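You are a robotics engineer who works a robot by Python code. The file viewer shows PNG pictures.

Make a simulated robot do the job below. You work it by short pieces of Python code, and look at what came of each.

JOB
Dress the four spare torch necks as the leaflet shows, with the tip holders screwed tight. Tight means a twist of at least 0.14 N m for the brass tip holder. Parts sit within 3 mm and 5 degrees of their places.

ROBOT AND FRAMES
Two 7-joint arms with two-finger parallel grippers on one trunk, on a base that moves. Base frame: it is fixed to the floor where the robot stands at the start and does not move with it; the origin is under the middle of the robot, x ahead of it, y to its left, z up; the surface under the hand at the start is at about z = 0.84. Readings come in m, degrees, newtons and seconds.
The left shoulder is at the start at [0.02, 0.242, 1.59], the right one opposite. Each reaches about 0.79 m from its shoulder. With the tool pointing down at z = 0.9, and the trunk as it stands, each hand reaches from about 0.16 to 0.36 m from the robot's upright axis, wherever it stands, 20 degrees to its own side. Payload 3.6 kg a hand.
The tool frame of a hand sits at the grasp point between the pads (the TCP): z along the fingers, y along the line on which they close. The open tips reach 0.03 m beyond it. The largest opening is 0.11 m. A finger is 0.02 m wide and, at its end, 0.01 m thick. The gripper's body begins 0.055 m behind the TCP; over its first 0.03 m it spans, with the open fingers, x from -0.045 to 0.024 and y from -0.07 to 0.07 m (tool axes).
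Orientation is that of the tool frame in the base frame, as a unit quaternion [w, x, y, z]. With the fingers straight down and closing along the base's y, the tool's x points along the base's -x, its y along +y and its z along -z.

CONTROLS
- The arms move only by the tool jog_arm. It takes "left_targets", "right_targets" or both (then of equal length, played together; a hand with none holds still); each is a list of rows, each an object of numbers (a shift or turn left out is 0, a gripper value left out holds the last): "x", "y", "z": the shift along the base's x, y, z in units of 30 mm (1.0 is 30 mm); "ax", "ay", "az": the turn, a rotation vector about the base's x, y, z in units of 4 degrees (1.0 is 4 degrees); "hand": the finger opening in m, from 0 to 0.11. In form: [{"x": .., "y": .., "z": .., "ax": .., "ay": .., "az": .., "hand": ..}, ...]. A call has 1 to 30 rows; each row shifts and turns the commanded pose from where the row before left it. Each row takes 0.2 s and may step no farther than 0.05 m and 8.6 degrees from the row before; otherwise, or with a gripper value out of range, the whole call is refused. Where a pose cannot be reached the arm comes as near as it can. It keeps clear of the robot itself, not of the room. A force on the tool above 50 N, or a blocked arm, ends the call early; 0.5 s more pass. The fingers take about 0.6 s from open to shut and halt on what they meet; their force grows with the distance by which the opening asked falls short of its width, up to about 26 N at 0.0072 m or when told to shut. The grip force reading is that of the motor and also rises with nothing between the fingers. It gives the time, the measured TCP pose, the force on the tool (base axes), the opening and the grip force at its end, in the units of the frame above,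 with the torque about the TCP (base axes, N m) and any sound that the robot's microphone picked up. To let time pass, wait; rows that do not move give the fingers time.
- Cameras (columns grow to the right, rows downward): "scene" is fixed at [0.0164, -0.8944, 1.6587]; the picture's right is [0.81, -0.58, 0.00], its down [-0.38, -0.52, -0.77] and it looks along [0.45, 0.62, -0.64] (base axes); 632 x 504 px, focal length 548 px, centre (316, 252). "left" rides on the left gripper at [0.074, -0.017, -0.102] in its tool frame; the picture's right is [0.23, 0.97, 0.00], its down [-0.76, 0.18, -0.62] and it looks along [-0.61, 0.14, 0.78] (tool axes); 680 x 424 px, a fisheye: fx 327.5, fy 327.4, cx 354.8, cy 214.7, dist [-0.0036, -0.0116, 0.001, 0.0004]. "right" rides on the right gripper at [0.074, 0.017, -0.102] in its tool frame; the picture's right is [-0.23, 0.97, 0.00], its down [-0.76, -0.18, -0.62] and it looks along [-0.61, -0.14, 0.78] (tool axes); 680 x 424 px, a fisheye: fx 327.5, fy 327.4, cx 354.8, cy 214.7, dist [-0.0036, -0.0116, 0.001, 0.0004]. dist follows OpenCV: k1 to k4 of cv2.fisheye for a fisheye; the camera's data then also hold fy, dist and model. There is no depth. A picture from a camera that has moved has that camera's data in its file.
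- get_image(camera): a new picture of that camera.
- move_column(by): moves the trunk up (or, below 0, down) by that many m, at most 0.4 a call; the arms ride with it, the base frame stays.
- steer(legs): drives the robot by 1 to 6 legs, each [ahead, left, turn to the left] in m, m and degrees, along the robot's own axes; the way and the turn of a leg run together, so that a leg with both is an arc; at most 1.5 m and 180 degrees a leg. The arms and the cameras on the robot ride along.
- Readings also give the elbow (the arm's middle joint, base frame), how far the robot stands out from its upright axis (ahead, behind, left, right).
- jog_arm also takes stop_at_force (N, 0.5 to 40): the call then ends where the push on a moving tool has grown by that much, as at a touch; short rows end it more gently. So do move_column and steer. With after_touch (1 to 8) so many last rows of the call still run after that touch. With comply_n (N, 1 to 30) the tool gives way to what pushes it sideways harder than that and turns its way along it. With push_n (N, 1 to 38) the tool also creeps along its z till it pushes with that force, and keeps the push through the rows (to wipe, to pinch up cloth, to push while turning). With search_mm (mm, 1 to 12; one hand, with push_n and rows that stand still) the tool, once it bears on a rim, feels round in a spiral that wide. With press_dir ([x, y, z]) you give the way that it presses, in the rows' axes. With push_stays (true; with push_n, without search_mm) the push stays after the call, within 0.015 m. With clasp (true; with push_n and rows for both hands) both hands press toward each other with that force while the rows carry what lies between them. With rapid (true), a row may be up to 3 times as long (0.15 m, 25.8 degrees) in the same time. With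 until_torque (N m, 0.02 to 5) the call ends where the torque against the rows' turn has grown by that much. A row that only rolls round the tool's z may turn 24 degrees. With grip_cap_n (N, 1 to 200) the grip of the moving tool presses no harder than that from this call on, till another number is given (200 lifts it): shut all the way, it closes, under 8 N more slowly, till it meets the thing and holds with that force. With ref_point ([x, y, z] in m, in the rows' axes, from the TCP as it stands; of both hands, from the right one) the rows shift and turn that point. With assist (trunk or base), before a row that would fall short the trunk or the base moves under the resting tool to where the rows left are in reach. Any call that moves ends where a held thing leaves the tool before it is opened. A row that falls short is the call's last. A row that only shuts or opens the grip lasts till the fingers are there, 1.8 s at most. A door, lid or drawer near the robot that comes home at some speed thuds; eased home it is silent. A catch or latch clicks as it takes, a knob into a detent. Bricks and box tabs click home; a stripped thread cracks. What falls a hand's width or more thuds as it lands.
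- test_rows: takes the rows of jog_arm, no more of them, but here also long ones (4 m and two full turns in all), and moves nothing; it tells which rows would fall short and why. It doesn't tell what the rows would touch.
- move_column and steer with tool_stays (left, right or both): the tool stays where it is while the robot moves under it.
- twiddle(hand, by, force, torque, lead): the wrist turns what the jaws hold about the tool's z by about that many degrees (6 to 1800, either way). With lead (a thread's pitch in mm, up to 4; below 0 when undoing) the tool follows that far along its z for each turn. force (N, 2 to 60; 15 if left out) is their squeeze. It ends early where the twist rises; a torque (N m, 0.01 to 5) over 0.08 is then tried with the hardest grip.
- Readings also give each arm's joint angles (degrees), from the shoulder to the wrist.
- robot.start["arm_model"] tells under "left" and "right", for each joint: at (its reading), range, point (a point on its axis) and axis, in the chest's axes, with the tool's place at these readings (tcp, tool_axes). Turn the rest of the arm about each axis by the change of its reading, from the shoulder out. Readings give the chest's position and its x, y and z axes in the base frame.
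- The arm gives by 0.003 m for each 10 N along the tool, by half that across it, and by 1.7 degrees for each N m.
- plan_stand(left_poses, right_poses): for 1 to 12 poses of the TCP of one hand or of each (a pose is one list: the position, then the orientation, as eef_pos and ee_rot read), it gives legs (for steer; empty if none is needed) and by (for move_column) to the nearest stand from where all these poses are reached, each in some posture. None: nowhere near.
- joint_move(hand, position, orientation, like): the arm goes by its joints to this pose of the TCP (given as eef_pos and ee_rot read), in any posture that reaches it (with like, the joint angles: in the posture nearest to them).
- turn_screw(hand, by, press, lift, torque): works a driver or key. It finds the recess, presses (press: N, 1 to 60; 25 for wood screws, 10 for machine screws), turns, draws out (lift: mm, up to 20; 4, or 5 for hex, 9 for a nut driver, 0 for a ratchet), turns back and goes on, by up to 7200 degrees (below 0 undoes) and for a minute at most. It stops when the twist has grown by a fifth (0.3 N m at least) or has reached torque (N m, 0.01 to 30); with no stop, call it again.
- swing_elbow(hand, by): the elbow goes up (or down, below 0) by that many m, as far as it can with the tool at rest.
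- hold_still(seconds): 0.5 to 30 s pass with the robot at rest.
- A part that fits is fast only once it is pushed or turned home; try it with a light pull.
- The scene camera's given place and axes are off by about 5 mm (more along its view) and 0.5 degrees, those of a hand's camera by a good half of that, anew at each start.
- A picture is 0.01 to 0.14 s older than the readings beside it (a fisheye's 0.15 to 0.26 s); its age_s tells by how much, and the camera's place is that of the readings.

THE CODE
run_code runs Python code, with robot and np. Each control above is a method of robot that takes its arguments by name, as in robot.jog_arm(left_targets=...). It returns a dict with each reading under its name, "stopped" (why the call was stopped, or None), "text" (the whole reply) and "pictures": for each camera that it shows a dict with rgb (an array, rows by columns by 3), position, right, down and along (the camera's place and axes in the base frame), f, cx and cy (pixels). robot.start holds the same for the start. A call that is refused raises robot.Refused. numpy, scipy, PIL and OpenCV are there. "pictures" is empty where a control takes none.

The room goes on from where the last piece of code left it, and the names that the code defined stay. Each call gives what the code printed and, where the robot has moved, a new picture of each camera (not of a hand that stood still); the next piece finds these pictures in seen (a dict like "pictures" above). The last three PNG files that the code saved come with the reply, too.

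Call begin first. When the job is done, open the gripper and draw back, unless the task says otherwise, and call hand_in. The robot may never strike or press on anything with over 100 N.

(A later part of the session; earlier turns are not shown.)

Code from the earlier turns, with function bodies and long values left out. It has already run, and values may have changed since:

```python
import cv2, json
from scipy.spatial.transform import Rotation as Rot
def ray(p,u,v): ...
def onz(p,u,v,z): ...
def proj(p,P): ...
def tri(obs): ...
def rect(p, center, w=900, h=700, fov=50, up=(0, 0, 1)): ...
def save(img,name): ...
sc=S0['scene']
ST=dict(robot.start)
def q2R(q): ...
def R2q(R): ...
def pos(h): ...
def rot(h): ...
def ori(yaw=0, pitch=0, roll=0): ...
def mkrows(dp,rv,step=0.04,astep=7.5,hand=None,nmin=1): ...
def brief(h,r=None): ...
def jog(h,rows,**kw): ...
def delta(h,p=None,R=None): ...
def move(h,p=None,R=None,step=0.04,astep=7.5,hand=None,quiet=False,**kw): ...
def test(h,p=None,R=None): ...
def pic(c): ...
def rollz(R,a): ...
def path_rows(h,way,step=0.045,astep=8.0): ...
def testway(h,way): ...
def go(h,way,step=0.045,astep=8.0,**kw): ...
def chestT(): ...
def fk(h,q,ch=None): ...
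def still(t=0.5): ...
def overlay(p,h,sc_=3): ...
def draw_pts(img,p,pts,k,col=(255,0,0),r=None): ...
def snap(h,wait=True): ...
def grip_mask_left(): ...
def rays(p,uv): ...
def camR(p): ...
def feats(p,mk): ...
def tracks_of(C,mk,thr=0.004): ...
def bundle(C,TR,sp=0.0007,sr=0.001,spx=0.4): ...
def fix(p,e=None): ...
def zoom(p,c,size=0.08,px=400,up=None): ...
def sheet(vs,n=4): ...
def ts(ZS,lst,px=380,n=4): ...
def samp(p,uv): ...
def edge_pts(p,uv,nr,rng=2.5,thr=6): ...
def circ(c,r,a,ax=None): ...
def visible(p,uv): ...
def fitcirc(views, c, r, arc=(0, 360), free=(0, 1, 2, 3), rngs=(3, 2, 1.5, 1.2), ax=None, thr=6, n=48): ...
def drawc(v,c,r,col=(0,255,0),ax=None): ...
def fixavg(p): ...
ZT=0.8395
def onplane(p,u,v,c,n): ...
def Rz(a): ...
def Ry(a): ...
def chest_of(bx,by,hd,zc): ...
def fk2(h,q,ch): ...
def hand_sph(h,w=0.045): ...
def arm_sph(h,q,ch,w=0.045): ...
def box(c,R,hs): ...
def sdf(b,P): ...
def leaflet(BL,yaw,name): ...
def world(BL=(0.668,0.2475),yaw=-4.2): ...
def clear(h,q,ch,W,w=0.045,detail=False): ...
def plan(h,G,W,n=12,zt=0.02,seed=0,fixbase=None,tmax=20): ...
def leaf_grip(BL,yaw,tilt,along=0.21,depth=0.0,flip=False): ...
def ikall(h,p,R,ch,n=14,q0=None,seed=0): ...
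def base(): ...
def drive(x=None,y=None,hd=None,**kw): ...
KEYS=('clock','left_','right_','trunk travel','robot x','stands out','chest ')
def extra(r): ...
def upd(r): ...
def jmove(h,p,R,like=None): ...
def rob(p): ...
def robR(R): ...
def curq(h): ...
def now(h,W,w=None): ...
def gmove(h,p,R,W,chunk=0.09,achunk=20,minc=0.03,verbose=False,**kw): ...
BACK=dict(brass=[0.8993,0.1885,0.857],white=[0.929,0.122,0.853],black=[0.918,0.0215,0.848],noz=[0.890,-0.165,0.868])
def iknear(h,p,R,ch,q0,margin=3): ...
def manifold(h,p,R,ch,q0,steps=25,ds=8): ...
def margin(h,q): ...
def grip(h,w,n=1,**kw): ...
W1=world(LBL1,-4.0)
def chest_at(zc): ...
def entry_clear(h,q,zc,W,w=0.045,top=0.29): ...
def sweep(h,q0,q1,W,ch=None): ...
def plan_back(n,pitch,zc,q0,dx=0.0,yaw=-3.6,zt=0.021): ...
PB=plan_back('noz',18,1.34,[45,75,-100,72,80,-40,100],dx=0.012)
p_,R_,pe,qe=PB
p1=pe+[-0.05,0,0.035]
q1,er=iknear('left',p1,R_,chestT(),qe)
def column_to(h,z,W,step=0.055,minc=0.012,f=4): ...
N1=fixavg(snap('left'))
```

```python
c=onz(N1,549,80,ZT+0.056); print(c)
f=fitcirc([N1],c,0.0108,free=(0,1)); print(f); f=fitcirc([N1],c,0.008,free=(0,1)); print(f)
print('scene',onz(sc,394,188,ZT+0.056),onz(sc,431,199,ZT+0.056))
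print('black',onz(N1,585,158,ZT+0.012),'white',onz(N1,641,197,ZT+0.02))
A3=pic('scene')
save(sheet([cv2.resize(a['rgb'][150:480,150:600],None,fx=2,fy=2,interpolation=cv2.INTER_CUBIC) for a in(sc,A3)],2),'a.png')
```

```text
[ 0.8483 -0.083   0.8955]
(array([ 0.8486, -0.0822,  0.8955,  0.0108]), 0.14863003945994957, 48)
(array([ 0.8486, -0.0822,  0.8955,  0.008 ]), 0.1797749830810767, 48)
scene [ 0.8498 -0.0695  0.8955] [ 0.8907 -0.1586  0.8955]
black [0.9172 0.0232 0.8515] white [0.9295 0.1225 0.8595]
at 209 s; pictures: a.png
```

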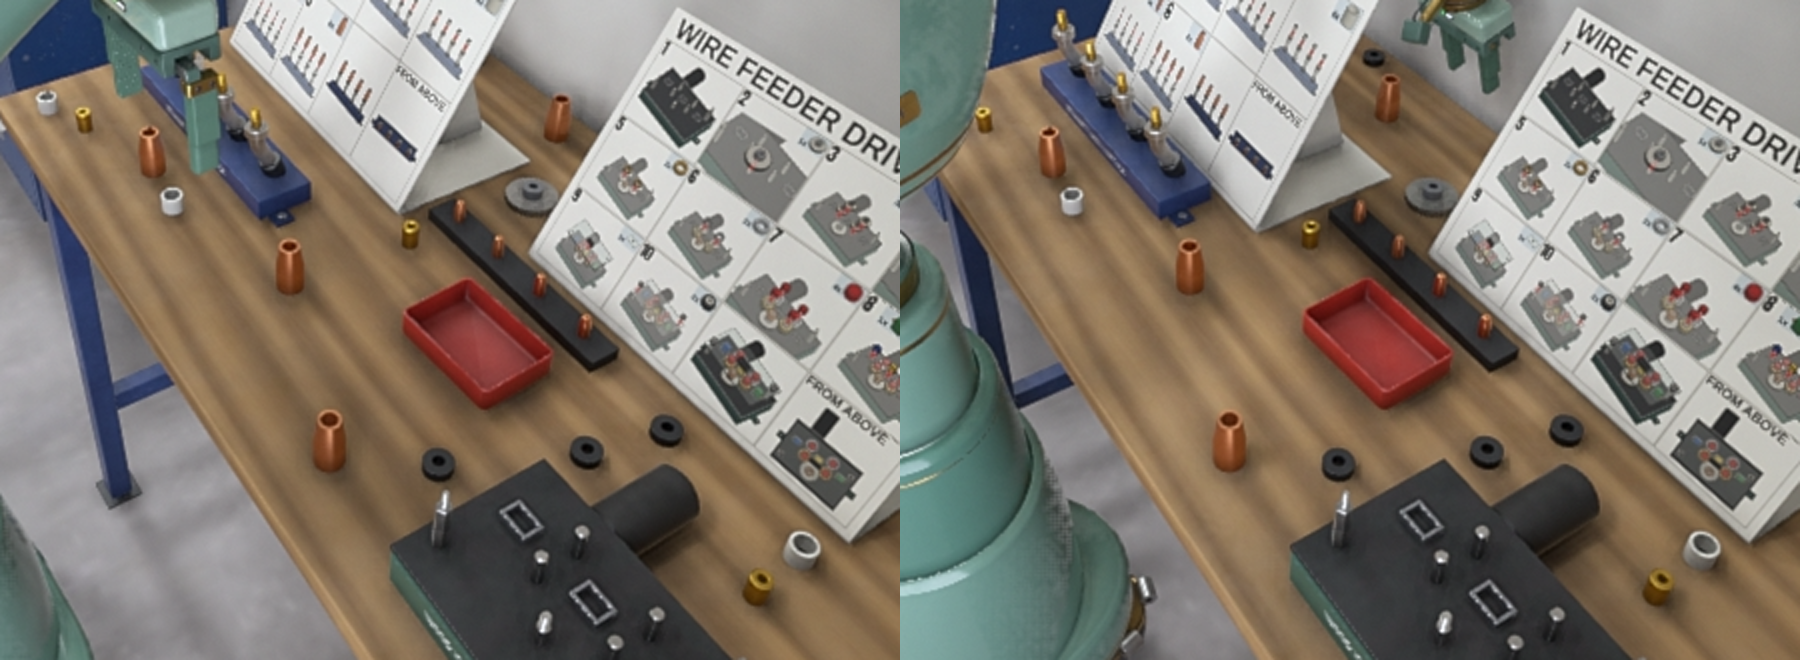

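```python
BACK['noz']=[0.8486,-0.0822,0.866]
now('left',W1)
res_=[]
for zc in(1.34,):
    for yaw in(-3.6,20,45,-30):
      for pitch in(-10,-3,5,12):
        R_=ori(yaw,pitch); p_=np.array(BACK['noz'])-0.021*R_.apply([0,0,1])
        M=manifold('left',p_,R_,chest_at(zc),curq('left'),6,ds=12)
        if M:
            cs=[clear('left',q,chest_at(zc),W1,0.045,True) for q in M]; i=int(np.argmax([c[0] for c in cs]))
            print(yaw,pitch,cs[i],M[i].round(),fk2('left',M[i],chest_at(zc))[2][3].round(3))
```

```text
q [  3.2  65.8 -24.4  67.7  71.4 -63.4  88.2] elbow [0.7005, 0.051, 1.2755] chest z 1.4117 clear (np.float64(0.0228), 'wall', 14)
-3.6 -10 (np.float64(0.0121), 'wall', 48) [-19.  66.   3.  65. 108. -83.  66.] [0.698 0.089 1.211]
-3.6 -3 (np.float64(0.0227), 'Lrib12', 46) [-30.  74.  -1.  74. 105. -65.  70.] [0.712 0.095 1.251]
-3.6 5 (np.float64(0.0036), 'Lrib12', 46) [-40.  71.   9.  83.  89. -61.  80.] [0.704 0.114 1.248]
-3.6 12 (np.float64(-0.0115), 'Lrib12', 46) [-59.  99.  -6.  89.  78. -24. 103.] [0.739 0.023 1.335]
20 -10 (np.float64(0.0136), 'wall', 15) [  2.  84. -50.  67. 135. -54.  72.] [0.729 0.057 1.284]
20 -3 (np.float64(0.0261), 'wall', 15) [-32.  77.  -4.  75. 109. -59.  91.] [0.717 0.09  1.264]
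20 5 (np.float64(0.0288), 'Lboard', 55) [ 34.  88. -87.  82. 101. -41. 103.] [0.733 0.055 1.308]
20 12 (np.float64(0.012), 'Lboard', 55) [ 35.  88. -87.  87.  83. -44. 121.] [0.733 0.054 1.308]
45 -10 (np.float64(0.0066), 'wall', 15) [-14.  86. -37.  70. 137. -45.  93.] [0.729 0.065 1.293]
45 -3 (np.float64(0.0156), 'wall', 15) [-34.  68.   9.  76. 100. -68. 118.] [0.699 0.112 1.233]
45 5 (np.float64(0.0246), 'wall', 14) [-28.  82. -14.  81.  98. -54. 129.] [0.725 0.076 1.281]
45 12 (np.float64(0.0186), 'Lboard', 55) [ 34.  86. -84.  83.  91. -52. 142.] [0.734 0.047 1.298]
-30 -10 (np.float64(0.0121), 'wall', 39) [-16.  67.  -1.  66. 105. -86.  45.] [0.701 0.08  1.212]
-30 -3 (np.float64(0.0243), 'wall', 39) [-29.  73.  -1.  75. 104. -67.  45.] [0.711 0.094 1.248]
-30 5 (np.float64(0.0269), 'Lrib12', 46) [-47.  87.  -4.  83. 102. -37.  48.] [0.73  0.07  1.306]
-30 12 (np.float64(0.0165), 'Lboard', 56) [-61. 105. -14.  88.  73.  -7.  79.] [ 0.74  -0.002  1.347]
at 209 s; pictures: none, as the robot has not moved
```

```python
Rn=ori(20,2); pn=np.array(BACK['noz'])-0.021*Rn.apply([0,0,1])
q=curq('left'); p0=pos('left'); R0=rot('left'); tgt=np.array([pn[0],pn[1],0.945])
for t in(0.25,0.5,0.75,1):
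    q,er=iknear('left',p0+(tgt-p0)*t,Rot.from_rotvec((Rn*R0.inv()).as_rotvec()*t)*R0,chestT(),q); print(q.round(),clear('left',q,chestT(),W1,0.05,True))
ok=gmove('left',tgt,Rn,W1,chunk=0.025,achunk=8,minc=0.012,verbose=True,stop_at_force=4)
N2=fixavg(snap('left'))
f=fitcirc([N2],[*BACK['noz'][:2],ZT+0.056],0.0108,free=(0,1)); print(f)
```

```text
[ -2.  69. -23.  70.  78. -63.  92.] (np.float64(0.024), 'wall', 14)
[ -7.  72. -22.  72.  85. -62.  96.] (np.float64(0.0268), 'wall', 14)
[-13.  74. -20.  74.  92. -59.  98.] (np.float64(0.029), 'Lboard', 46)
[-20.  77. -19.  75. 100. -55.  98.] (np.float64(0.026), 'Lboard', 46)
  q [ -1.9  68.6 -23.   70.2  77.5 -63.5  92.7] elbow [0.7045, 0.0593, 1.2865] chest z 1.4117 clear (np.float64(0.0247), 'wall', 14)
  q [ -7.6  71.2 -21.6  72.2  83.9 -61.5  96.1] elbow [0.7062, 0.0753, 1.2985] chest z 1.4117 clear (np.float64(0.0285), 'wall', 14)
  q [-13.4  74.1 -20.2  73.7  91.  -59.2  97.8] elbow [0.7095, 0.0821, 1.3138] chest z 1.4117 clear (np.float64(0.0289), 'Lboard', 46)
  q [-20.1  76.8 -18.8  74.7  98.7 -55.8  98.6] elbow [0.7151, 0.089, 1.328] chest z 1.4117 clear (np.float64(0.0265), 'Lboard', 46)
left pos [ 0.8475 -0.0823  0.9445] z [ 0.0396  0.0171 -0.9991] yaw 19.9 F [0.3, 0.3, -0.6] T [0.02, 0.0, 0.0] w 0.0497 g 0.2 stop None t 214.9
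  q [-20.1  76.8 -18.8  74.7  98.7 -55.8  98.6] elbow [0.7151, 0.089, 1.328] chest z 1.4117 clear (np.float64(0.0265), 'Lboard', 46)
(array([ 0.848 , -0.0839,  0.8955,  0.0108]), 0.092803790460305, 48)
at 215 s; pictures: scene, left
```

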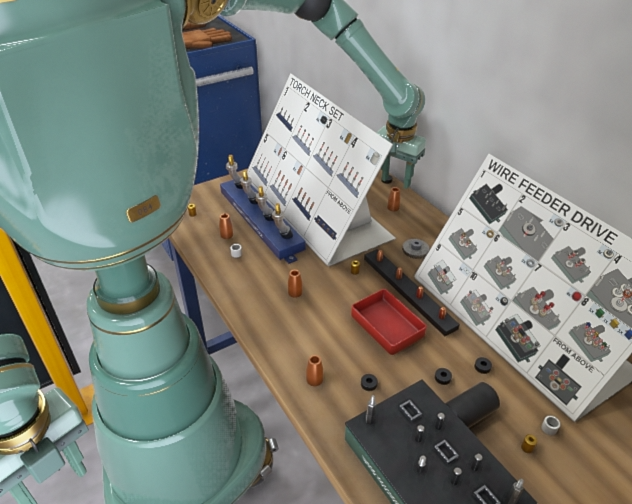

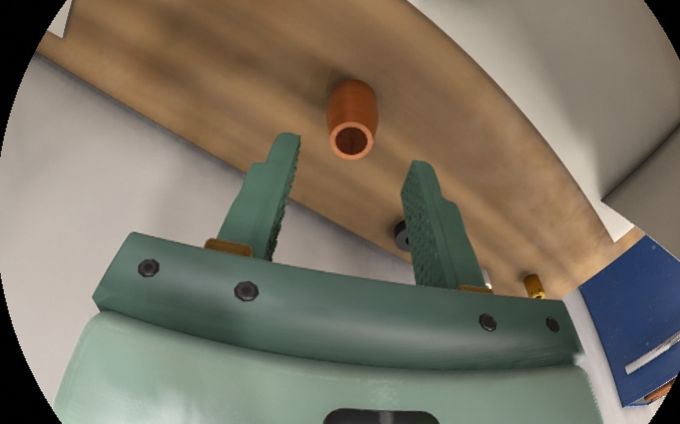

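```python
move('left',[0.8475,-0.0836,pos('left')[2]],None,quiet=True)
ok=column_to('left',0.881,W1,step=0.035)
N3=fixavg(snap('left'))
f=fitcirc([N3],[0.848,-0.0835,ZT+0.056],0.0108,free=(0,1)); print(f,pos('left'))
if ok and np.linalg.norm(f[0][:2]-pos('left')[:2])<0.004:
    grip('left',0.0,grip_cap_n=18); still(0.5); brief('left')
    jog('left',mkrows([0,0,0.012],[0,0,0],0.004)); still(0.5); brief('left'); now('left',W1)
```

```text
[ 0.8468 -0.0849  0.9111] [-17.7  79.6 -24.3  75.7 100.8 -52.3  98.2] (np.float64(0.034), 'Lrib12', 46) [0.2, 0.2, -1.1] 1.3781
   [ 0.848  -0.0839  0.8804] [-12.5  81.7 -32.4  76.  102.8 -48.7  97.2] (np.float64(0.0274), 'Lboard', 54) [0.5, 0.0, 0.5] 1.3482
(array([ 0.8482, -0.0839,  0.8955,  0.0108]), 0.13073475241317173, 43) [ 0.8479 -0.0836  0.8804]
left pos [ 0.8476 -0.0842  0.8796] z [ 0.0344  0.0121 -0.9993] yaw 19.7 F [-0.7, 0.7, 0.9] T [-0.01, -0.02, -0.01] w 0.0299 g 16.1 stop None t 223.8
left pos [ 0.8477 -0.0841  0.8918] z [ 0.0367  0.0105 -0.9993] yaw 19.8 F [-0.3, 0.1, -2.2] T [-0.01, 0.0, 0.02] w 0.0299 g 15.3 stop None t 225.2
  q [-14.   84.5 -32.5  77.9 105.  -47.5  97. ] elbow [0.7271, 0.0682, 1.2938] chest z 1.3482 clear (np.float64(0.0341), 'Lboard', 55)
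at 225 s; pictures: scene, right, left
```

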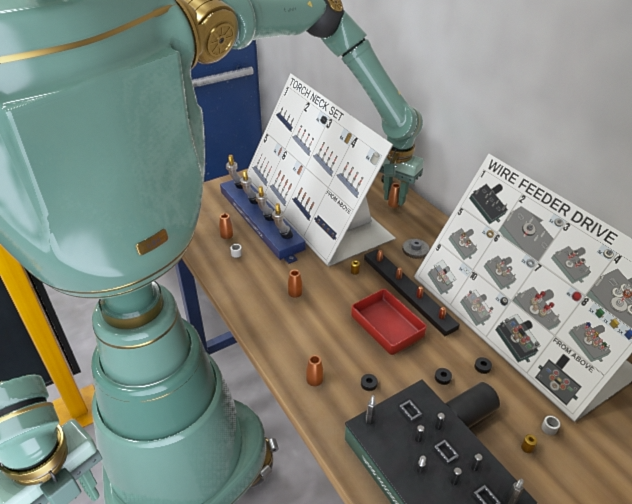

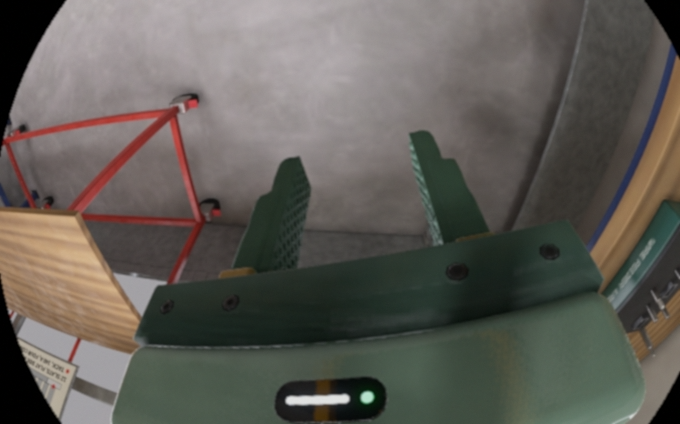

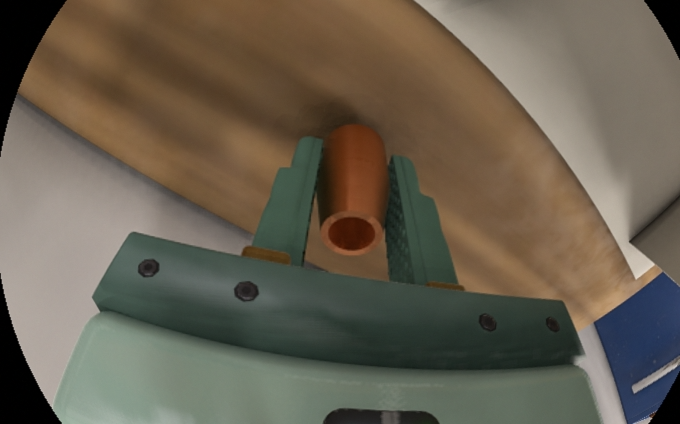

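```python
print(entry_clear('left',curq('left'),ST['chest position'][2],W1,0.03))
ok=column_to('left',1.175,W1,step=0.075)
if ok:
    ok=gmove('left',[0.72,-0.22,1.20],ori(-15,2),W1,chunk=0.06,achunk=15,minc=0.02,verbose=True)
    ok=ok and gmove('left',[0.45,-0.31,1.17],ori(-70,2),W1,chunk=0.08,achunk=15,minc=0.02,verbose=True)
```

```text
(np.float64(0.0124), 'Lboard', 46, np.float64(0.1))
   [ 0.8477 -0.0823  0.9672] [ -9.1  84.7 -37.8  77.5 105.6 -48.6  97.3] (np.float64(0.0166), 'Lboard', 46) [0.0, 0.3, -1.2] 1.4185
   [ 0.8478 -0.0836  1.0418] [ -7.3  84.2 -39.2  77.  105.4 -49.7  97.7] (np.float64(0.0338), 'wall', 14) [0.3, 0.5, -0.6] 1.4931
   [ 0.847  -0.0828  1.1149] [ -5.7  83.9 -41.   76.7 105.4 -49.8  97.8] (np.float64(0.0349), 'wall', 14) [-0.1, 0.2, -0.6] 1.569
   [ 0.8471 -0.0831  1.1761] [ -5.4  83.9 -41.2  76.8 105.3 -50.   98. ] (np.float64(0.0339), 'wall', 14) [-0.5, 0.6, -0.5] 1.628
  q [ -2.   82.8 -40.4  83.4  97.8 -55.  101.5] elbow [0.7216, 0.0739, 1.5685] chest z 1.628 clear (np.float64(0.0682), 'wall', 14)
  q [  2.2  80.1 -39.6  89.2  92.  -61.9 104.1] elbow [0.7232, 0.0691, 1.5574] chest z 1.628 clear (np.float64(0.0851), 'Lboard', 8)
  q [  7.1  76.  -39.5  93.2  88.6 -70.3 104.9] elbow [0.7182, 0.063, 1.5377] chest z 1.6281 clear (np.float64(0.0768), 'Lboard', 8)
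  q [ 12.6  70.7 -40.3  95.7  86.6 -78.7 104.4] elbow [0.7126, 0.0448, 1.5148] chest z 1.6281 clear (np.float64(0.079), 'Lboard', 8)
left pos [ 0.7197 -0.2205  1.2011] z [ 0.0374 -0.0068 -0.9993] yaw -14.6 F [-0.2, 0.0, -1.9] T [0.0, 0.0, -0.01] w 0.0299 g 15.1 stop None t 248.6
  q [ 12.6  70.7 -40.3  95.7  86.6 -78.7 104.4] elbow [0.7126, 0.0448, 1.5148] chest z 1.6281 clear (np.float64(0.079), 'Lboard', 8)
  q [ 15.8  64.1 -43.8 101.9  81.2 -85.3 103.4] elbow [0.6983, 0.026, 1.4842] chest z 1.6272 clear (np.float64(0.1022), 'Lboard', 7)
  q [ 19.3  56.1 -48.3 105.2  77.2 -91.9 100.9] elbow [0.68, -0.0002, 1.4554] chest z 1.6272 clear (np.float64(0.1571), 'Lboard', 7)
  q [ 23.5  46.7 -53.7 105.1  74.5 -98.6  97.2] elbow [0.6484, -0.0329, 1.424] chest z 1.6272 clear (np.float64(0.2076), 'Lboard', 40)
  q [  27.2   36.7  -58.9  102.    72.1 -102.7   91.1] elbow [0.615, -0.0685, 1.4029] chest z 1.6272 clear (np.float64(0.2593), 'Lboard', 66)
left pos [ 0.451  -0.3106  1.1687] z [ 0.013  -0.0336 -0.9994] yaw -70.2 F [-0.4, 0.1, -0.9] T [-0.05, 0.02, -0.01] w 0.0299 g 15.5 stop None t 252.9
  q [  27.2   36.7  -58.9  102.    72.1 -102.7   91.1] elbow [0.615, -0.0685, 1.4029] chest z 1.6272 clear (np.float64(0.2593), 'Lboard', 66)
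at 253 s; pictures: scene, right, left
```

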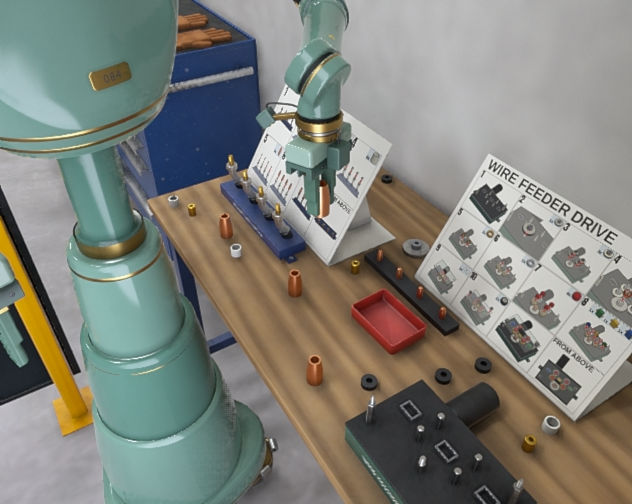

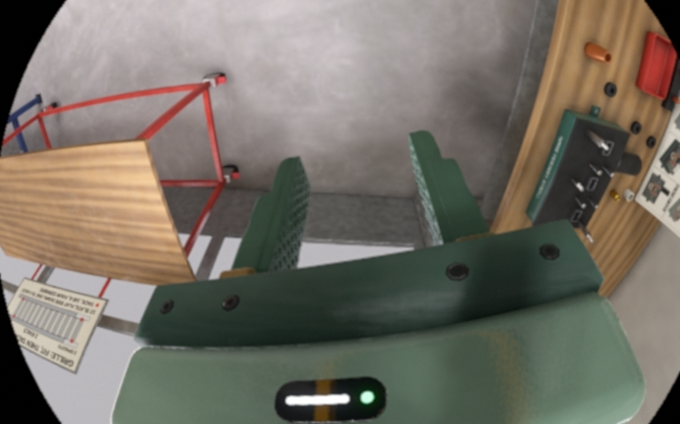

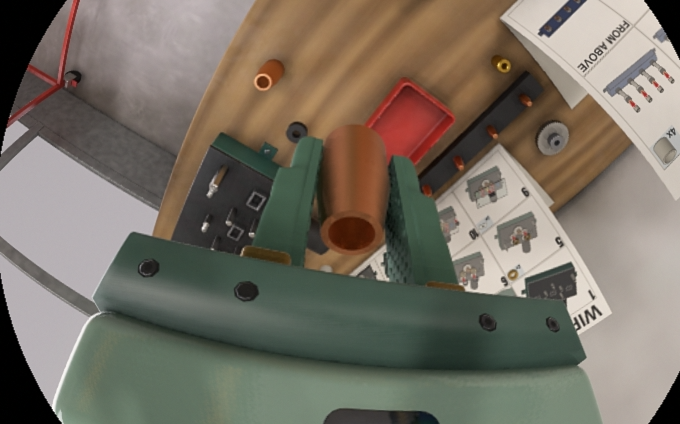

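```python
def setdown(h,zexp,openw,up=0.06,f=2.5):
    move(h,[*pos(h)[:2],zexp+0.005],None,step=0.01,quiet=True,stop_at_force=4)
    r=jog(h,mkrows([0,0,-0.009],[0,0,0],0.001),stop_at_force=f); brief(h)
    if not r['stopped']: print('no touch'); return False
    grip(h,ST[h+'_grip_width']+0.006); grip(h,openw)
    jog(h,mkrows([0,0,up],[0,0,0],0.015)); brief(h); return True
gmove('left',[0.40,-0.30,1.14],ori(-70,2),W1)
r=upd(robot.move_column(by=-0.17)); now('left',W1)
ok=column_to('left',0.90,W1,step=0.08)
ok=ok and setdown('left',0.880,0.05)
```

```text
left pos [ 0.4003 -0.298   1.1405] z [ 0.0114 -0.0325 -0.9994] yaw -70.2 F [-0.4, 0.1, -0.7] T [0.05, -0.01, 0.0] w 0.0299 g 15.5 stop None t 253.9
  q [  24.8   30.1  -62.4   99.1   65.6 -101.6   94.9] elbow [0.5797, -0.075, 1.3766] chest z 1.6273 clear (np.float64(0.2512), 'rack', 8)
  q [  20.7   27.9  -56.5   99.5   63.4 -105.    92.8] elbow [0.568, -0.0618, 1.1978] chest z 1.461 clear (np.float64(0.1205), 'Lrib12', 66)
   [ 0.3993 -0.3002  0.901 ] [  16.6   25.4  -50.2  100.6   61.1 -108.7   90.6] (np.float64(0.0555), 'Lrib12', 66) [0.1, 0.7, -2.0] 1.3909
  >> stopped in row 7 (left hand): the force on the tool changed by as much as was asked; the commanded pose now lies on the row's line, as far along as the tool got
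left pos [ 0.4005 -0.2991  0.8795] z [ 0.0086 -0.0329 -0.9994] yaw -70.2 F [0.4, -0.1, -1.3] T [-0.03, 0.03, 0.01] w 0.0299 g 15.5 stop stopped in row 7 (left hand): the force on the tool changed by as much as was asked; the commanded pose now lies on the row's line, as far along as the tool got t 264.6
left pos [ 0.401  -0.2997  0.9398] z [ 0.0086 -0.0329 -0.9994] yaw -70.3 F [-0.5, 0.3, 0.0] T [0.0, 0.04, -0.01] w 0.0498 g 0.1 stop None t 267.0
at 267 s; pictures: scene, right, left
```

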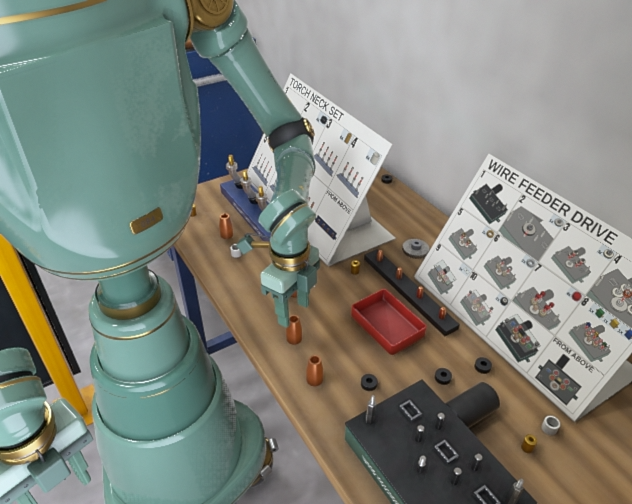

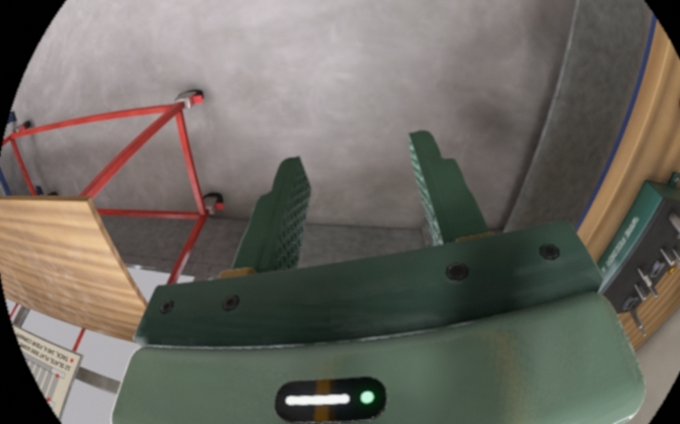

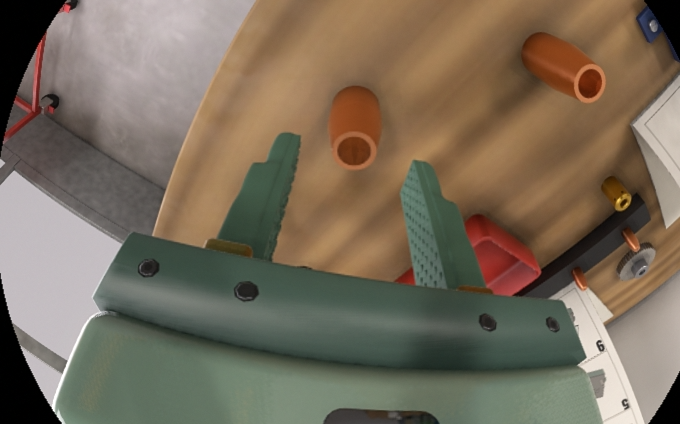

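```python
def brief(h,r=None):
    R=rot(h); z=R.apply([0,0,1]); x=R.apply([-1,0,0])
    print(h,'pos',pos(h),'z',z.round(3),'yaw %.1f'%np.degrees(np.arctan2(x[1],x[0])),'F',ST[h+'_contact_force'],'T',ST[h+'_ft_torque'],'w',ST[h+'_grip_width'],'g',ST[h+'_grasp_force'],'t',ST['clock'])
def extra(r):
    L_=[l.replace("the force on the tool changed by as much as was asked; the commanded pose now lies on the row's line, as far along as the tool got",'touch') for l in r['text'].split('\n') if l and not l.startswith(KEYS) and 'joints allow' not in l]
    if L_: print('  >>',' | '.join(L_))
r=upd(robot.move_column(by=1.63-ST['chest position'][2])); brief('left')
ok=gmove('left',[0.70,-0.20,1.22],ori(-15,8),W1,chunk=0.1,achunk=20,minc=0.03)
BACK['black']=[0.918,0.0222,0.849]
def scan(n,yaws,pitches,zcs=(1.33,),zt=0.025,q0=None):
    out=[]
    for zc in zcs:
      for yaw in yaws:
        for pitch in pitches:
            R_=ori(yaw,pitch); p_=np.array(BACK[n])-zt*R_.apply([0,0,1])
            M=manifold('left',p_,R_,chest_at(zc),[10,88,-85,72,70,-20,100] if q0 is None else q0,6,ds=12)
            if M:
                cs=[clear('left',q,chest_at(zc),W1,0.045,True) for q in M]; i=int(np.argmax([c[0]+0.00005*min(40,margin('left',q)) for c,q in zip(cs,M)]))
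                print(zc,yaw,pitch,cs[i],M[i].round(),entry_clear('left',M[i],zc,W1))
scan('black',(-25,-3.6,15),(14,18,22))
```

```text
left pos [ 0.3991 -0.3004  1.179 ] z [ 0.009 -0.033 -0.999] yaw -70.1 F [0.0, -0.2, 0.7] T [-0.01, 0.0, -0.01] w 0.0498 g 0.1 t 270.2
left pos [ 0.7008 -0.2011  1.2204] z [ 0.133 -0.033 -0.991] yaw -14.9 F [0.3, 0.3, 0.6] T [-0.01, -0.01, 0.02] w 0.0498 g 0.0 t 274.8
  q [ -3.1  72.4 -25.5 108.3  78.2 -83.1 114.9] elbow [0.7103, 0.0703, 1.5195] chest z 1.627 clear (np.float64(0.0971), 'Lboard', 8)
1.33 -25 14 (np.float64(-0.0083), 'wall', 38) [-39.  93. -39.  71.  -9.  12. 145.] (np.float64(-0.0083), 'wall', 38, np.float64(0.0))
1.33 -25 18 (np.float64(-0.002), 'wall', 38) [-20.  93. -58.  74.  26.   6. 113.] (np.float64(-0.002), 'wall', 38, np.float64(0.0))
1.33 -25 22 (np.float64(0.0043), 'wall', 38) [-19.  93. -61.  77. 100.   8.  39.] (np.float64(0.0043), 'wall', 38, np.float64(0.0))
1.33 -3.6 14 (np.float64(0.0128), 'wall', 14) [-20.  92. -53.  73. 121. -13.  46.] (np.float64(0.0128), 'wall', 14, np.float64(0.0))
1.33 -3.6 18 (np.float64(0.0195), 'wall', 14) [-24.  93. -50.  77.  82.  -8.  83.] (np.float64(0.0195), 'wall', 14, np.float64(0.0))
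1.33 -3.6 22 (np.float64(0.0215), 'Lboard', 55) [-28.  93. -48.  80.  34. -11. 134.] (np.float64(0.0139), 'Lboard', 46, np.float64(0.16))
1.33 15 14 (np.float64(-0.0057), 'wall', 14) [-20.  91. -48.  73. 107. -22.  81.] (np.float64(-0.0057), 'wall', 14, np.float64(0.0))
1.33 15 18 (np.float64(0.0007), 'wall', 14) [-21.  92. -48.  76.  85. -21. 103.] (np.float64(0.0007), 'wall', 14, np.float64(0.0))
1.33 15 22 (np.float64(0.007), 'wall', 14) [-21.  92. -49.  79.  65. -23. 123.] (np.float64(0.007), 'wall', 14, np.float64(0.0))
at 275 s; pictures: scene, right, left
```

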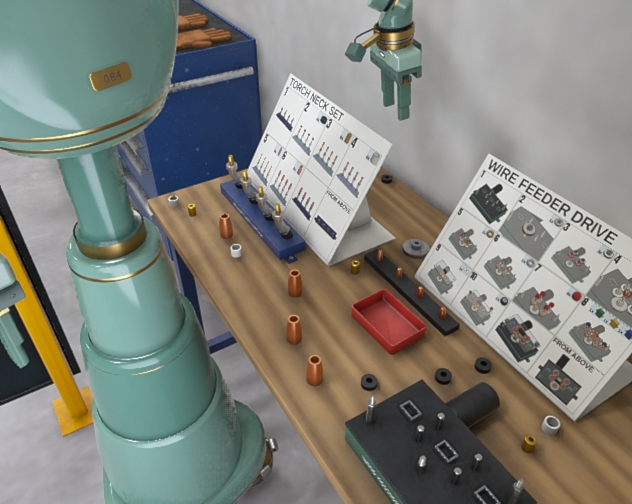

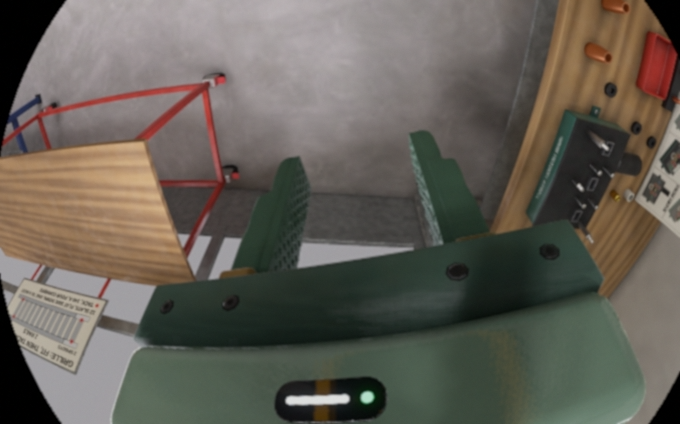

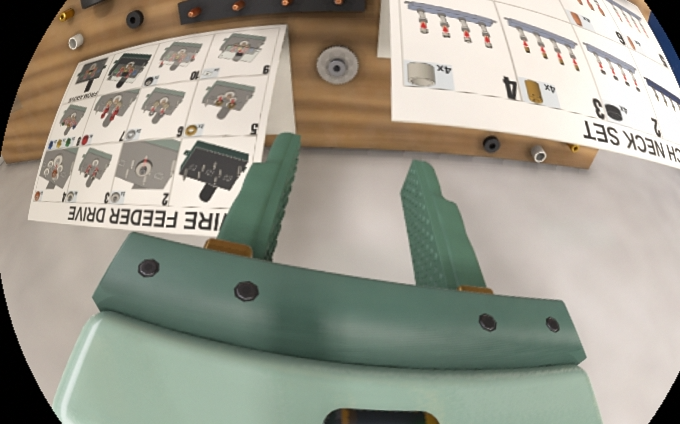

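```python
def enter(n,pitch,zc,q0,zt=0.025,dx=0.0,yaw=-3.6):
    p_,R_,pe,qe=plan_back(n,pitch,zc,q0,dx=dx,yaw=yaw,zt=zt)
    p1=pe+[-0.03,0,0.02]; q1,er=iknear('left',p1,R_,chestT(),qe); sw=sweep('left',curq('left'),q1,W1); print(q1.round(),sw)
    if sw[0][0]<0.025: print('no go'); return None
    jmove('left',p1,R_,q1); now('left',W1)
    ok=gmove('left',pe,R_,W1,chunk=0.02,minc=0.014,verbose=True,stop_at_force=4)
    return (p_,R_) if ok else None
GB=enter('black',19.5,1.335,[0,92,-72,78,60,-10,105])
```

```text
black grasp [0.9097 0.0227 0.8726] [ 21.  91. -93.  77.  67. -11.  97.] (np.float64(0.022), 'wall', 14) 
 entry [0.9097 0.0227 1.1646] [ 21.  90. -92.  75.  75. -15.  91.] 0.0 (np.float64(0.0185), 'Lboard', 46, np.float64(0.1)) 
 sweep ((np.float64(0.022), 'wall', 14), np.float64(0.06), np.float64(1.142))
[ 25.  96. -96.  87.  55. -19. 113.] ((np.float64(0.052), 'wall', 14), np.float64(0.05), np.float64(1.168))
left pos [0.8799 0.0231 1.1844] z [ 0.329 -0.024 -0.944] yaw -3.5 F [0.7, -0.7, -0.5] T [0.02, 0.03, 0.01] w 0.0498 g 0.0 t 277.1
  q [16.5, 95.3, -88.2, 86.5, 54.6, -17.7, 113.4] elbow [0.7244, 0.0969, 1.6297]
  q [ 16.5  95.3 -88.2  86.5  54.6 -17.7 113.4] elbow [0.7244, 0.0969, 1.6297] chest z 1.63 clear (np.float64(0.0521), 'wall', 14)
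  q [ 15.   92.5 -86.5  80.4  64.7 -15.8 101.8] elbow [0.724, 0.0896, 1.6156] chest z 1.6299 clear (np.float64(0.0359), 'wall', 14)
  q [ 14.7  89.5 -86.   74.7  72.4 -14.9  93. ] elbow [0.7263, 0.0863, 1.5994] chest z 1.6299 clear (np.float64(0.0228), 'wall', 14)
left pos [0.9102 0.0222 1.1645] z [ 0.342 -0.016 -0.939] yaw -3.5 F [0.9, 0.3, 0.0] T [0.03, 0.01, -0.01] w 0.0498 g 0.1 t 279.6
  q [ 14.7  89.5 -86.   74.7  72.4 -14.9  93. ] elbow [0.7263, 0.0863, 1.5994] chest z 1.6299 clear (np.float64(0.0228), 'wall', 14)
at 280 s; pictures: scene, left
```

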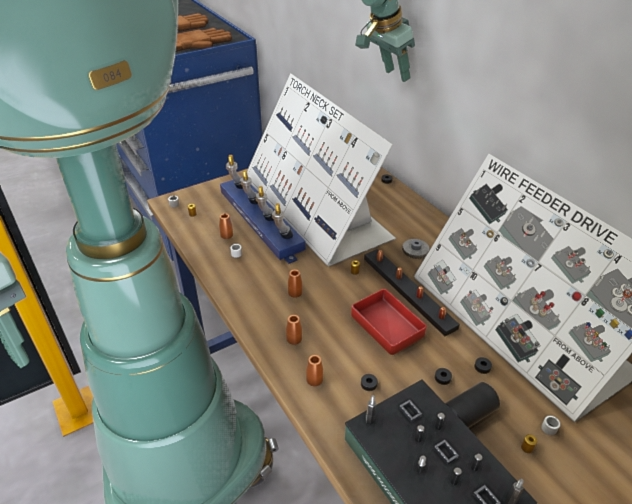

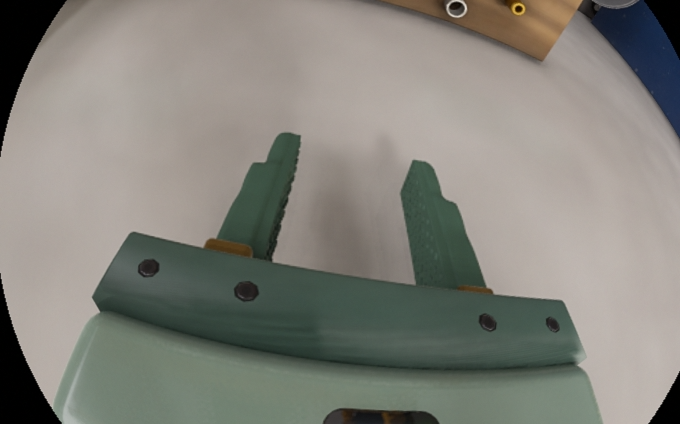

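```python
ok=column_to('left',0.905,W1,step=0.045)
N1=fixavg(snap('left'))
f=fitcirc([N1],[*BACK['black'][:2],ZT+0.012],0.014,arc=(-90,90),free=(0,1,3)); print(f)
v=zoom(N1,[*BACK['black'][:2],ZT+0.01],0.08,700); drawc(v,f[0][:3],f[0][3]); save(v,'a.png')
```

```text
[0.9094 0.0225 1.1191] [ 16.4  89.6 -87.7  74.9  71.7 -14.9  93.8] (np.float64(0.0226), 'wall', 14) [0.5, 0.1, -0.1] 1.5869
   [0.9097 0.0221 1.0748] [ 10.6  89.1 -82.1  74.5  70.9 -14.6  94.5] (np.float64(0.0236), 'wall', 14) [0.8, 0.0, -0.3] 1.5431
   [0.9087 0.0221 1.0294] [ -0.2  88.5 -70.9  73.9  71.3 -14.6  93.7] (np.float64(0.0168), 'Lboard', 46) [0.4, -0.4, 0.0] 1.5013
   [0.9097 0.0233 0.9858] [-13.   88.7 -57.9  74.1  70.9 -14.5  93.9] (np.float64(0.0234), 'wall', 14) [-0.9, -0.2, -0.3] 1.4554
   [0.9098 0.0221 0.9405] [-15.4  89.  -55.7  74.5  69.6 -13.7  95.1] (np.float64(0.0234), 'wall', 14) [0.1, 0.5, -0.1] 1.4102
   [0.9096 0.023  0.9048] [-12.9  89.4 -58.4  74.8  68.  -12.9  96.8] (np.float64(0.0216), 'wall', 14) [0.0, 0.5, 0.2] 1.3751
(array([0.9173, 0.0216, 0.8515, 0.0149]), 0.12565478304517197, 24)
at 300 s; pictures: scene, right, left, a.png
```

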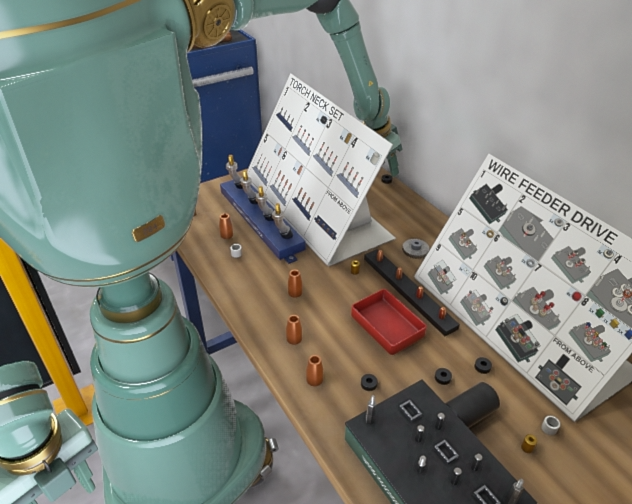

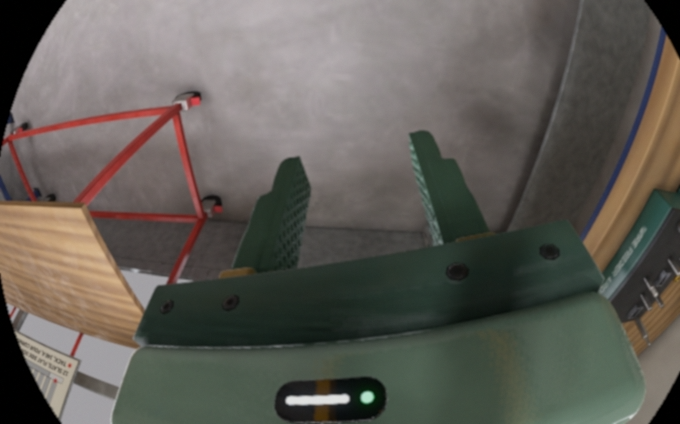

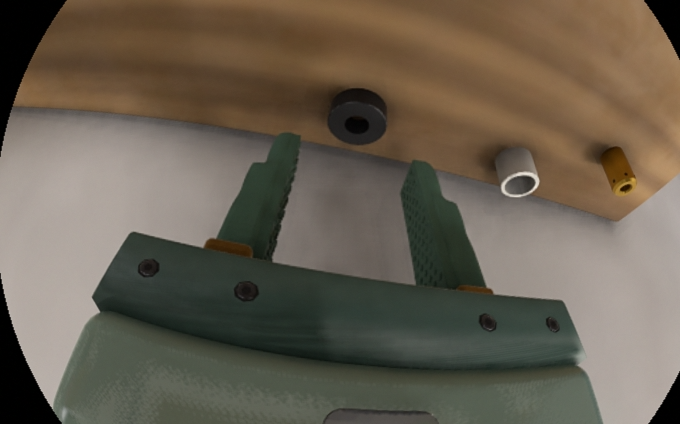

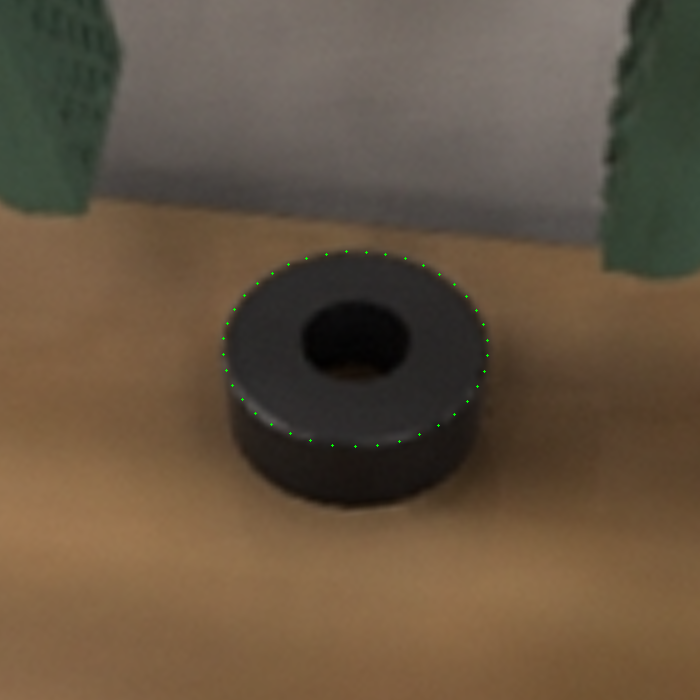

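```python
ok=column_to('left',0.880,W1,step=0.03)
r=move('left',[0.9098,0.022,0.8732],None,step=0.002,stop_at_force=3); now('left',W1)
if r['stopped']: jog('left',mkrows([0,0,0.0015],[0,0,0]))
grip('left',0.0,grip_cap_n=18); still(0.5); brief('left'); ZG=pos('left')[2]
jog('left',mkrows([0,0,0.012],[0,0,0],0.004)); still(0.5); brief('left'); now('left',W1)
```

```text
[0.9091 0.0224 0.8795] [-10.2  89.4 -61.4  74.8  66.6 -12.2  98. ] (np.float64(0.023), 'wall', 14) [-0.1, 0.1, 0.9] 1.3519
left pos [0.91   0.0219 0.8729] z [ 0.342 -0.016 -0.939] yaw -3.5 F [-0.8, 0.8, 0.3] T [-0.02, 0.03, 0.02] w 0.0498 g 0.0 t 303.3
  q [ -9.7  87.8 -61.1  73.1  68.2 -12.6  95.6] elbow [0.7267, 0.0763, 1.3116] chest z 1.3518 clear (np.float64(0.0223), 'wall', 14)
left pos [0.9099 0.0225 0.8738] z [ 0.342 -0.017 -0.939] yaw -3.7 F [0.1, 1.0, -0.2] T [-0.04, -0.01, 0.02] w 0.0291 g 16.3 t 305.2
left pos [0.9084 0.0216 0.8841] z [ 0.342 -0.017 -0.939] yaw -3.7 F [-0.3, 0.4, 0.1] T [-0.03, 0.01, 0.01] w 0.0291 g 15.6 t 306.6
  q [-10.3  90.3 -61.5  75.6  66.6 -12.2  98.4] elbow [0.7306, 0.0715, 1.3227] chest z 1.3519 clear (np.float64(0.0225), 'wall', 14)
at 307 s; pictures: scene, right, left
```

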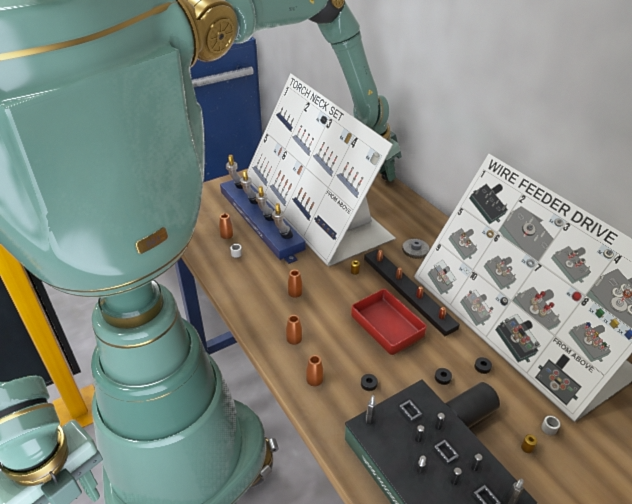

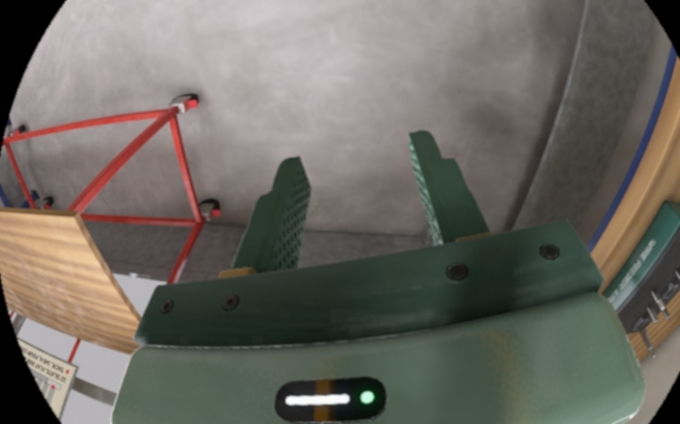

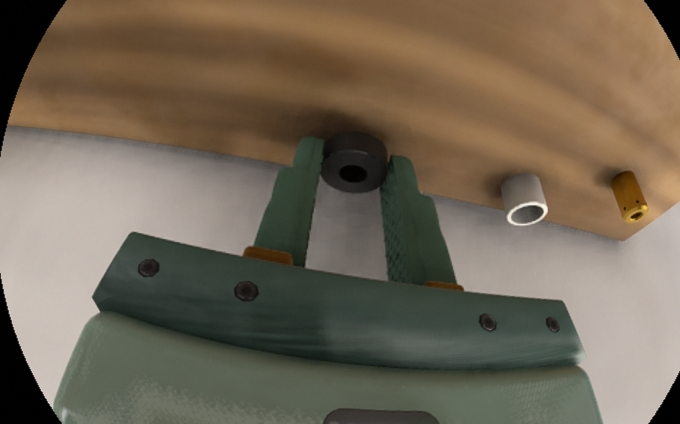

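```python
print('tray',[onz(sc,*uv,0.865).round(3) for uv in [(352,306),(384,289),(426,324),(393,344)]])
def yawed(R,a): return Rot.from_euler('z',a,degrees=True)*R
def carry_front(Rg_,xy,dyaw,zg,off):
    if not column_to('left',pos('left')[2]+1.635-ST['chest position'][2],W1,step=0.075): return False
    if not gmove('left',[0.84,pos('left')[1]-0.03,1.19],Rg_,W1,chunk=0.03,minc=0.014,verbose=False): return False
    if not gmove('left',[0.72,-0.18,1.20],yawed(Rg_,dyaw*0.3),W1,chunk=0.05,achunk=15,minc=0.02): return False
    R2=yawed(Rg_,dyaw); t=np.array([*xy,0])-R2.apply(off); t[2]=1.14
    if not gmove('left',t,R2,W1,chunk=0.08,achunk=15,minc=0.02): return False
    upd(robot.move_column(by=-0.15)); now('left',W1)
    return column_to('left',zg+0.035,W1,step=0.08)
RG_=rot('left')
ok=carry_front(RG_,(0.455,-0.37),-40,0.8732,[0,0,0.025])
```

```text
tray [array([ 0.527, -0.308,  0.865]), array([ 0.612, -0.308,  0.865]), array([ 0.613, -0.43 ,  0.865]), array([ 0.527, -0.43 ,  0.865])]
   [0.9108 0.0217 0.9601] [-16.9  91.  -54.9  76.1  70.2 -13.5  95.6] (np.float64(0.0219), 'wall', 14) [0.3, -0.5, -0.7] 1.4209
   [0.9113 0.0219 1.0342] [-16.4  90.1 -54.8  75.3  72.  -14.8  93.5] (np.float64(0.0203), 'Lboard', 46) [-0.7, 0.6, 0.6] 1.4975
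   [0.9116 0.0205 1.1087] [-15.9  89.8 -55.1  75.1  72.4 -15.2  92.9] (np.float64(0.0224), 'wall', 38) [0.3, 0.1, -0.2] 1.5736
   [0.9094 0.0217 1.1679] [-15.8  90.1 -55.2  75.3  73.  -15.3  92.6] (np.float64(0.0222), 'wall', 14) [-0.3, -0.5, 0.4] 1.6307
left pos [ 0.8401 -0.0075  1.1898] z [ 0.342 -0.018 -0.939] yaw -3.5 F [-0.1, -0.5, 0.0] T [0.02, 0.01, -0.01] w 0.0291 g 15.7 t 329.1
  q [-11.8  97.2 -59.6  96.9  41.4 -26.9 135.5] elbow [0.7269, 0.0792, 1.6427] chest z 1.6315 clear (np.float64(0.0904), 'wall', 14)
left pos [ 0.7212 -0.1795  1.2009] z [ 0.326 -0.085 -0.941] yaw -15.9 F [0.1, 0.0, 0.6] T [0.02, 0.0, 0.03] w 0.0291 g 15.9 t 333.5
  q [  2.9  77.3 -43.9 110.   58.1 -73.4 126.2] elbow [0.7173, 0.07, 1.5457] chest z 1.6298 clear (np.float64(0.0761), 'Lboard', 8)
left pos [ 0.4472 -0.3653  1.1397] z [ 0.256 -0.23  -0.939] yaw -43.8 F [-0.4, 0.5, 0.0] T [-0.01, 0.04, -0.01] w 0.0291 g 15.8 t 339.5
  q [ 25.7  25.3 -59.7  90.2  45.2 -99.5 117.6] elbow [0.5598, -0.0883, 1.3746] chest z 1.6307 clear (np.float64(0.2611), 'Lboard', 66)
  q [   6.7    5.   -24.5   91.1   21.4 -101.4   88.9] elbow [0.449, -0.0345, 1.1745] chest z 1.4811 clear (np.float64(0.1499), 'table', 1)
   [ 0.4472 -0.3649  0.9079] [   6.4    4.6  -23.9   91.8   20.5 -101.2   88.3] (np.float64(0.0682), 'table', 1) [0.7, 0.0, 0.5] 1.402
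at 347 s; pictures: scene, right, left
```

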